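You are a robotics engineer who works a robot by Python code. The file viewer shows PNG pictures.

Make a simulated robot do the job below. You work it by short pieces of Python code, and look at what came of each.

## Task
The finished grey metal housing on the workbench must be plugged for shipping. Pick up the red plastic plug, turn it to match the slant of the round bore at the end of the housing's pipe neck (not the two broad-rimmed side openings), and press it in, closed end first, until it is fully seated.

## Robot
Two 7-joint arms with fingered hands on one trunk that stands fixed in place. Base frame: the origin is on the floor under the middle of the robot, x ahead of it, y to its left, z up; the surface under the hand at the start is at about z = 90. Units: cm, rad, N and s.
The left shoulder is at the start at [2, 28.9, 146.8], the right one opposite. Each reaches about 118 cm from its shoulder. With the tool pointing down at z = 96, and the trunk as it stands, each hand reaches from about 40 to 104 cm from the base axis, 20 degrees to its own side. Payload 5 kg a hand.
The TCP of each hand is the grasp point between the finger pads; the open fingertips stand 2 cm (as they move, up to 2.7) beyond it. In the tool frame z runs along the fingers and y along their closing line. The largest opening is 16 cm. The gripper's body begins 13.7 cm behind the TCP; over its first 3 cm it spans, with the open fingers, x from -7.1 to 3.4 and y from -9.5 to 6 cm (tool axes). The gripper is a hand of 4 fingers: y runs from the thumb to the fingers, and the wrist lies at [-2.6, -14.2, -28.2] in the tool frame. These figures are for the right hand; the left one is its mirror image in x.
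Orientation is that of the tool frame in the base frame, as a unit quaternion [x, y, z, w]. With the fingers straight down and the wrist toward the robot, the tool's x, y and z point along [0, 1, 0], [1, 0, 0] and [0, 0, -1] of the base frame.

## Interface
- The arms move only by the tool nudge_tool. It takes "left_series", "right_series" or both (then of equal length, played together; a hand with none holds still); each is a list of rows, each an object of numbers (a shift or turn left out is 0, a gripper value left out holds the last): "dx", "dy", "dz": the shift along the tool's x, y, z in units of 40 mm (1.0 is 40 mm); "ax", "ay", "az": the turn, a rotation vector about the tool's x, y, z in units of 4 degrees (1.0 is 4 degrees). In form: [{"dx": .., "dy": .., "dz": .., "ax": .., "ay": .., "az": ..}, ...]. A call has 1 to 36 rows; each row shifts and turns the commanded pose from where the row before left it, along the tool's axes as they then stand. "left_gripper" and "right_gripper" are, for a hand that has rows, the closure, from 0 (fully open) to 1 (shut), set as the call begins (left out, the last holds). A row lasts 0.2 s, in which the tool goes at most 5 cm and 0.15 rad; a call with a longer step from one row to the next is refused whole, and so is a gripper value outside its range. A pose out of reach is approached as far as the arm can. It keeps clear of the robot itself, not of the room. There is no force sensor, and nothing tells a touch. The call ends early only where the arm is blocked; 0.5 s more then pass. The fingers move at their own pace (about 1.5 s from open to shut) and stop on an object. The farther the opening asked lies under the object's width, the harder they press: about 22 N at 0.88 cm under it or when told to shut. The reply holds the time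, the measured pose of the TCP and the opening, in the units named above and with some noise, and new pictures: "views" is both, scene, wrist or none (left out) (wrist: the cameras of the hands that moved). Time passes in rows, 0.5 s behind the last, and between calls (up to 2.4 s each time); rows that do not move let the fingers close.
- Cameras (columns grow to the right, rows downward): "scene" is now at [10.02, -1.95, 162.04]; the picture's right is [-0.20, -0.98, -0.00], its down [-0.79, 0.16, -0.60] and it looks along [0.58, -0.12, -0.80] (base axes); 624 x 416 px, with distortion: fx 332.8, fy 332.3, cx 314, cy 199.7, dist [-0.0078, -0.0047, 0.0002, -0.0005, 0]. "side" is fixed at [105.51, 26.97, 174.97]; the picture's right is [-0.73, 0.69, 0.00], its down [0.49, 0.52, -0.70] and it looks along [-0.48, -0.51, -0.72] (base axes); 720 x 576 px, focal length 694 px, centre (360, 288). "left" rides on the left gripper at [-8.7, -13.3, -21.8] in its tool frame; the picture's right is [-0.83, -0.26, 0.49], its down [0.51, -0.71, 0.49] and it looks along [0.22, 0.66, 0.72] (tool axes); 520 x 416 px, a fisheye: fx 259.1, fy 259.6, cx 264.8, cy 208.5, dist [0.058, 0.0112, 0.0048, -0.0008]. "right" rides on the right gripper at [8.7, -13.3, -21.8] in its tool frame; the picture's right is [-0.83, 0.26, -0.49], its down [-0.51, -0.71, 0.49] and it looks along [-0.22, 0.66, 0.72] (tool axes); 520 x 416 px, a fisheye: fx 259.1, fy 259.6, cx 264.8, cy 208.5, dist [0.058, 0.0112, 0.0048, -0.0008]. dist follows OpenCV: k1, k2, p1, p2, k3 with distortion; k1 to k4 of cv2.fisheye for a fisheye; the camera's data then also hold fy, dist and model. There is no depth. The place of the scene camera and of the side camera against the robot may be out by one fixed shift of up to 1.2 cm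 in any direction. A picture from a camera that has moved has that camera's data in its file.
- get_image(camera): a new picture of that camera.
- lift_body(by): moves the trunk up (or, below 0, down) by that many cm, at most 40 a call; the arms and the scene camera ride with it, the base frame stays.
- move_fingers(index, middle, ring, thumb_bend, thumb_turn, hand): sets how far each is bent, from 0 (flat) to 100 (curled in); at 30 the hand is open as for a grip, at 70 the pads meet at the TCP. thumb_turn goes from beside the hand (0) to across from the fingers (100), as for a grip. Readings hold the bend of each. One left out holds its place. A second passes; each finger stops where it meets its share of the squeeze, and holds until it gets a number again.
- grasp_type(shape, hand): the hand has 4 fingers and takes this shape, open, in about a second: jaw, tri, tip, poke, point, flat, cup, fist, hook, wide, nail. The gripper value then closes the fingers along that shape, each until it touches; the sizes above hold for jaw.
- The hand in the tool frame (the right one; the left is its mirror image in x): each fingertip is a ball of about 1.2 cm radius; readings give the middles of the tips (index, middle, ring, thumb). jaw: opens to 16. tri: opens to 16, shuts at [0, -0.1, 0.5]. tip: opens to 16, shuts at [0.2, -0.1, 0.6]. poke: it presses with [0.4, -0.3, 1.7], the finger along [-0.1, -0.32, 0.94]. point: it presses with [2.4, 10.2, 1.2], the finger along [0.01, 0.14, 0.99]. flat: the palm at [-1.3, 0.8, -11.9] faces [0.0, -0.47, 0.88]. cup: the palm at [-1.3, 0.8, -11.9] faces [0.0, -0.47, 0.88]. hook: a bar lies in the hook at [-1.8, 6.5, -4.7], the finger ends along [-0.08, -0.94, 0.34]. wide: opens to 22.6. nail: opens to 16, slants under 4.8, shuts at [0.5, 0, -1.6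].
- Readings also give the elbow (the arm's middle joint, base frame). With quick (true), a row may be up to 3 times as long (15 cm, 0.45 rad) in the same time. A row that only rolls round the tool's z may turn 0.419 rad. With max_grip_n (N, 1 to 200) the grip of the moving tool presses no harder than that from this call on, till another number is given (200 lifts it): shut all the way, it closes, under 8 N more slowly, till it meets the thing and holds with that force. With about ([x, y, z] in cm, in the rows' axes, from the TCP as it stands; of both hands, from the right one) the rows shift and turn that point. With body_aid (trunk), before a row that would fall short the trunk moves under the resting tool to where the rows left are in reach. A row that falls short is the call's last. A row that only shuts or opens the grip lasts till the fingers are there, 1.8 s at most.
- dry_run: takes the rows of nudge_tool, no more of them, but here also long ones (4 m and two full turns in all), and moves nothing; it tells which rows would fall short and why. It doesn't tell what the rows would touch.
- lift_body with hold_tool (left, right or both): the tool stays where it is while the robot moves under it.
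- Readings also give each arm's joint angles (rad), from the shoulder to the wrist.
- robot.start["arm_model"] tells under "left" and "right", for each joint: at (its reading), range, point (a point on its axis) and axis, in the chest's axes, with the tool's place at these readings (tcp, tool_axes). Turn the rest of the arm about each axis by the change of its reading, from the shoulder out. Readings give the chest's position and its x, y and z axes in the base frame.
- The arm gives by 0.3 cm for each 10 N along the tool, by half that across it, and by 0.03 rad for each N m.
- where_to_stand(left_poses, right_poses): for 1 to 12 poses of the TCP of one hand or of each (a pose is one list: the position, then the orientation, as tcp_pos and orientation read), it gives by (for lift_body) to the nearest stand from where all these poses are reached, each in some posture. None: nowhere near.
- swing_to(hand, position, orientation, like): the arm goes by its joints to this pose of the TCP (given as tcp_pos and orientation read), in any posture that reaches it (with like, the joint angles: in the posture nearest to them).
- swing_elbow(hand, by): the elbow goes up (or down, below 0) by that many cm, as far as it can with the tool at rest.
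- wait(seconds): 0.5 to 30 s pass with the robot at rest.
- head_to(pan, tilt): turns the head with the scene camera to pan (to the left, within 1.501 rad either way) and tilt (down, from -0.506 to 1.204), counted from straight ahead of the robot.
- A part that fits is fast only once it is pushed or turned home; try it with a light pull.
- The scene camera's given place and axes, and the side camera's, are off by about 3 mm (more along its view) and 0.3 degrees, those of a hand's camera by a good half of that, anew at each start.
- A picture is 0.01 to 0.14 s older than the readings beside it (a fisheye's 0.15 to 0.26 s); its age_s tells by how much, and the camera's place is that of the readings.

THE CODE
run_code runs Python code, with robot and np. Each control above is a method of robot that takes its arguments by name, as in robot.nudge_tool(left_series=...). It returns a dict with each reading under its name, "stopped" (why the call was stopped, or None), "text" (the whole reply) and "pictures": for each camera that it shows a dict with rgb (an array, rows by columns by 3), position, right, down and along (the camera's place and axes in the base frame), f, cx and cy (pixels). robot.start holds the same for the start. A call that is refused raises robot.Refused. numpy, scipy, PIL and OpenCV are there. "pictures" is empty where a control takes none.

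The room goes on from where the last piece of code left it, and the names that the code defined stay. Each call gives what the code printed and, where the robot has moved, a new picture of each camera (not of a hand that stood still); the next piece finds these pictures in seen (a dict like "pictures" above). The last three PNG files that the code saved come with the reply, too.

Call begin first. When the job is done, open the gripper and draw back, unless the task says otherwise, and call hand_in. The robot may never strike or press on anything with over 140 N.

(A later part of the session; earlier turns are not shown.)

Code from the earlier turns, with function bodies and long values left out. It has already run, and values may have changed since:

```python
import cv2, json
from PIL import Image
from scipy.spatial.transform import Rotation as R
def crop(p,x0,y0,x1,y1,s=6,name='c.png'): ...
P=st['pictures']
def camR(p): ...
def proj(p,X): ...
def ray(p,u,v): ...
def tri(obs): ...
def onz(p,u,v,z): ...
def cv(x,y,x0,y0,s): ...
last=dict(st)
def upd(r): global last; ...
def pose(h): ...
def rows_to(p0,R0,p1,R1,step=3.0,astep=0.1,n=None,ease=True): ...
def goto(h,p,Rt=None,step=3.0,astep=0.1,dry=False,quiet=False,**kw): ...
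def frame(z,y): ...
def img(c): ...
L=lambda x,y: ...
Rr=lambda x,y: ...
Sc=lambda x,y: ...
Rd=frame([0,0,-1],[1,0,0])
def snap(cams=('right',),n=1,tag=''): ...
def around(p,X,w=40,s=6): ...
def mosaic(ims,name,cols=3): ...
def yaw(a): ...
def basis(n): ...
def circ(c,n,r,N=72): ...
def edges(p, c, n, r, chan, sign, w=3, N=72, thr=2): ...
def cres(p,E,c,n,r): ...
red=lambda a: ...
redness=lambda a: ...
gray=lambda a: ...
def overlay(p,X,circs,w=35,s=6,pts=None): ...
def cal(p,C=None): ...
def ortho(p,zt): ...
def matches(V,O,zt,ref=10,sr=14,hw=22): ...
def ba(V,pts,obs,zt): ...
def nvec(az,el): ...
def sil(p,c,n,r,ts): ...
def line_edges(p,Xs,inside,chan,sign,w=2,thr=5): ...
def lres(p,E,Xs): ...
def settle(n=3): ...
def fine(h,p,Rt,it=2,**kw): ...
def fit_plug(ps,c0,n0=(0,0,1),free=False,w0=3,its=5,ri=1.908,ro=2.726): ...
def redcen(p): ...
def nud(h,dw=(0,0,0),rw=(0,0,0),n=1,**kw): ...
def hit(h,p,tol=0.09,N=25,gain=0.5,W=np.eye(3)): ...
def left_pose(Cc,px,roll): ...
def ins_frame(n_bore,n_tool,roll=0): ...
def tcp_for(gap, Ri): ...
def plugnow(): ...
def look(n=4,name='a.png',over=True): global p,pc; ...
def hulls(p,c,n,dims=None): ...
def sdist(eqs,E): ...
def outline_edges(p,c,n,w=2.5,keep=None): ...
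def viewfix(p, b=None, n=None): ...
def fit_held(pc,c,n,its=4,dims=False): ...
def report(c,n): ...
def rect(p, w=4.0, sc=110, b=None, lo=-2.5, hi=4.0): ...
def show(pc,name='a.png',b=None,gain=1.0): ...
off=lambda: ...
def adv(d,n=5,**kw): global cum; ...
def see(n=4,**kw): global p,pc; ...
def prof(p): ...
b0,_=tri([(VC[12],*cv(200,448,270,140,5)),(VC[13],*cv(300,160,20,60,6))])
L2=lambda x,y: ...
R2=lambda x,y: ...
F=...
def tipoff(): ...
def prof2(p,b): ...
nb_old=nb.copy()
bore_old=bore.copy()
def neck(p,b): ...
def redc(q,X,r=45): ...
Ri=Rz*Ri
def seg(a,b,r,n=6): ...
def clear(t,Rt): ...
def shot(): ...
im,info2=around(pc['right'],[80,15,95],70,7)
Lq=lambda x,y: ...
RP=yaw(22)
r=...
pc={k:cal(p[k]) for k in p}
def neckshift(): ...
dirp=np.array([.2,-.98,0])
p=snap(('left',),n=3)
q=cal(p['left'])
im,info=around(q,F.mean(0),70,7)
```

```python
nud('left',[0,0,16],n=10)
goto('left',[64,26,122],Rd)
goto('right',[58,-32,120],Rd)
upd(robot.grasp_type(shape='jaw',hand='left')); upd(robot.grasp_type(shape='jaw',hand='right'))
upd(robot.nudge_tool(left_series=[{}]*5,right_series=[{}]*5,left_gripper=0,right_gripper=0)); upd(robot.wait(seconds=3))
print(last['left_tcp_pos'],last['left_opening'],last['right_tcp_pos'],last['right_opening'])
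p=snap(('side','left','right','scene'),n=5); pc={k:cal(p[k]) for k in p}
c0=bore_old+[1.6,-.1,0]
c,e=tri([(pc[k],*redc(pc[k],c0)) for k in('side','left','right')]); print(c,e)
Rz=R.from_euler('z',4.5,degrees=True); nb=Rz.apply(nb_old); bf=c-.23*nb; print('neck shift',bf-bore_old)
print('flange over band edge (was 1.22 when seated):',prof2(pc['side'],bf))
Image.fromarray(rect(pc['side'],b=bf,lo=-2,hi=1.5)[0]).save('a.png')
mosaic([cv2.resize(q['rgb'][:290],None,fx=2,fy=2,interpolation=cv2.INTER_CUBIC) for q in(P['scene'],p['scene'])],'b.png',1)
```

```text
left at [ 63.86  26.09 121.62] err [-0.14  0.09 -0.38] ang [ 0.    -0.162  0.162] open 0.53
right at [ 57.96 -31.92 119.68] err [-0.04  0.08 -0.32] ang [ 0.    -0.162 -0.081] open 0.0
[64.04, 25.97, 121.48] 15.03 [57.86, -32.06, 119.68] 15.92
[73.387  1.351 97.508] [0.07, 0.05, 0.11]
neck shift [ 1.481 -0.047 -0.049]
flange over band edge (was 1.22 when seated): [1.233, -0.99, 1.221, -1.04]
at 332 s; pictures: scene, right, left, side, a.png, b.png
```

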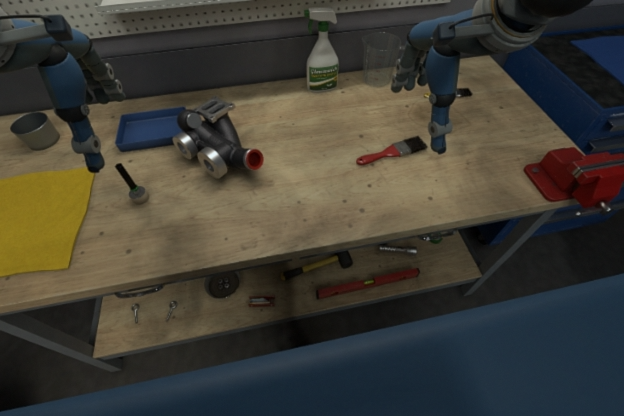

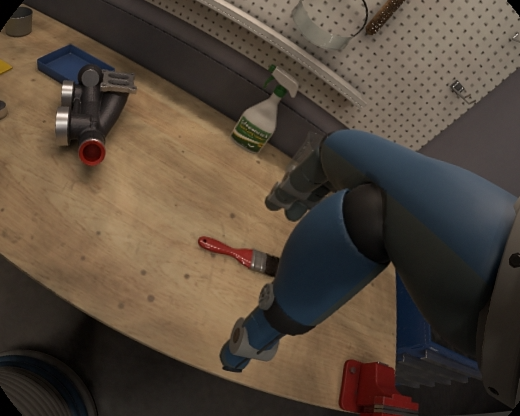

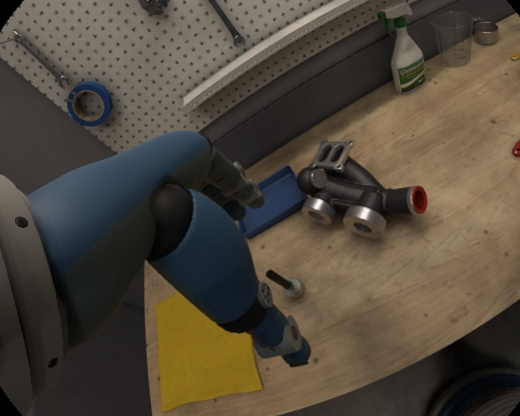

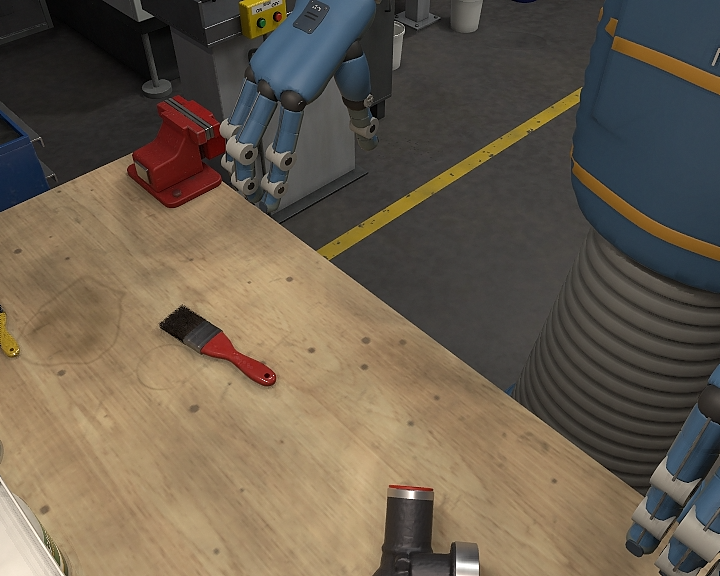

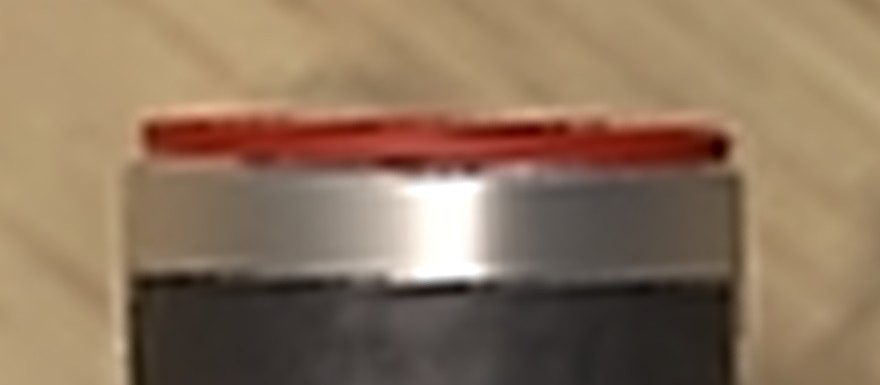

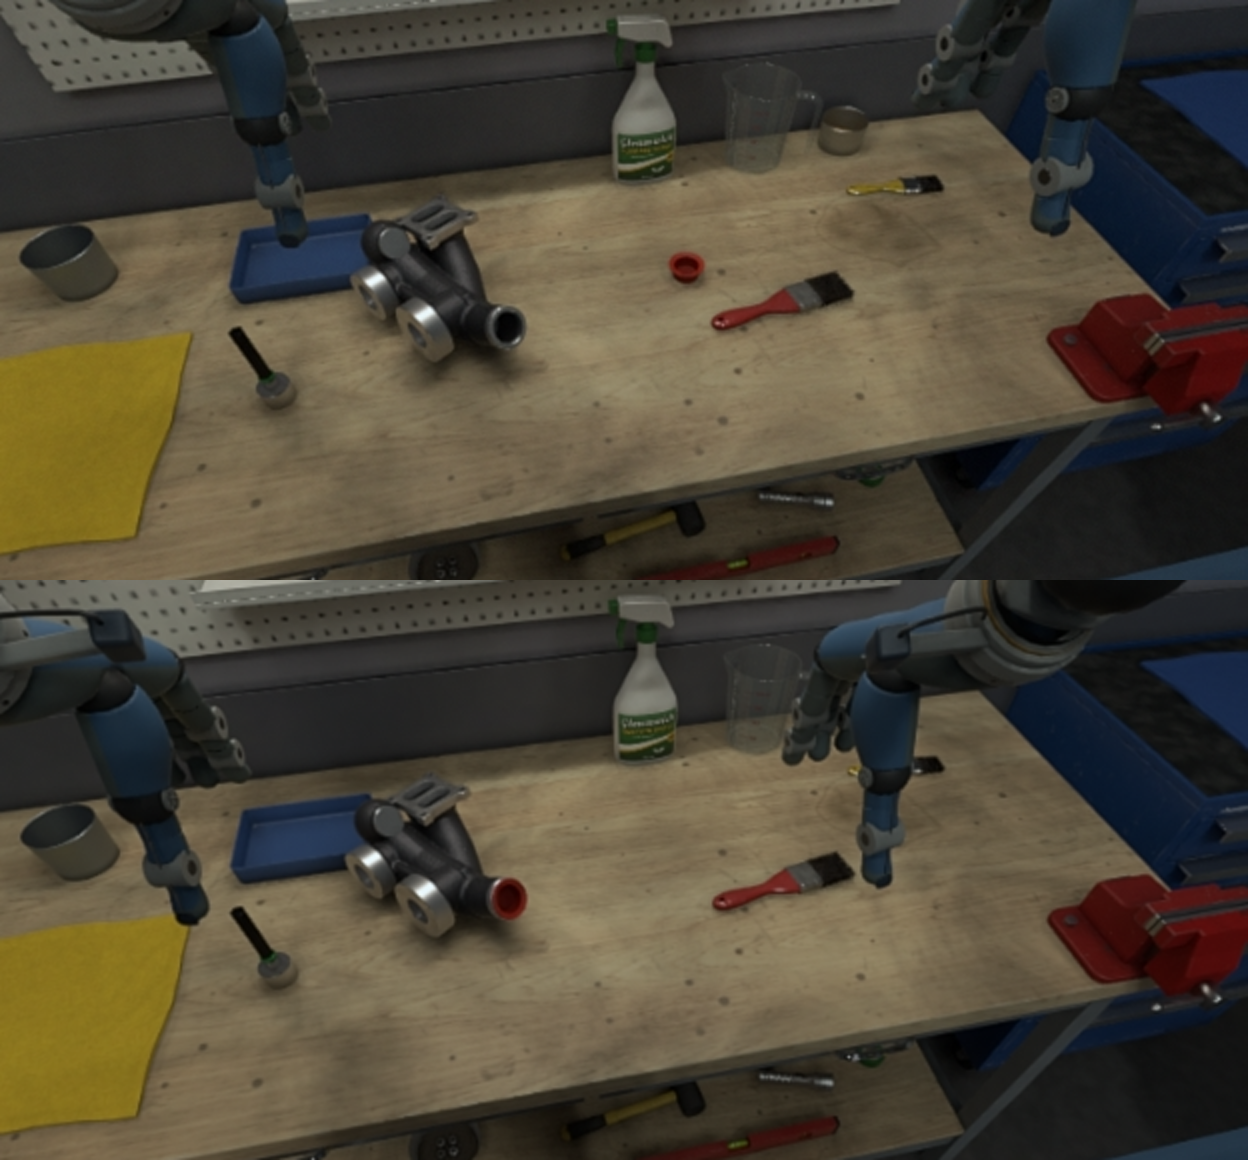

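Request:
hand_in()

```text
Handed in.
```

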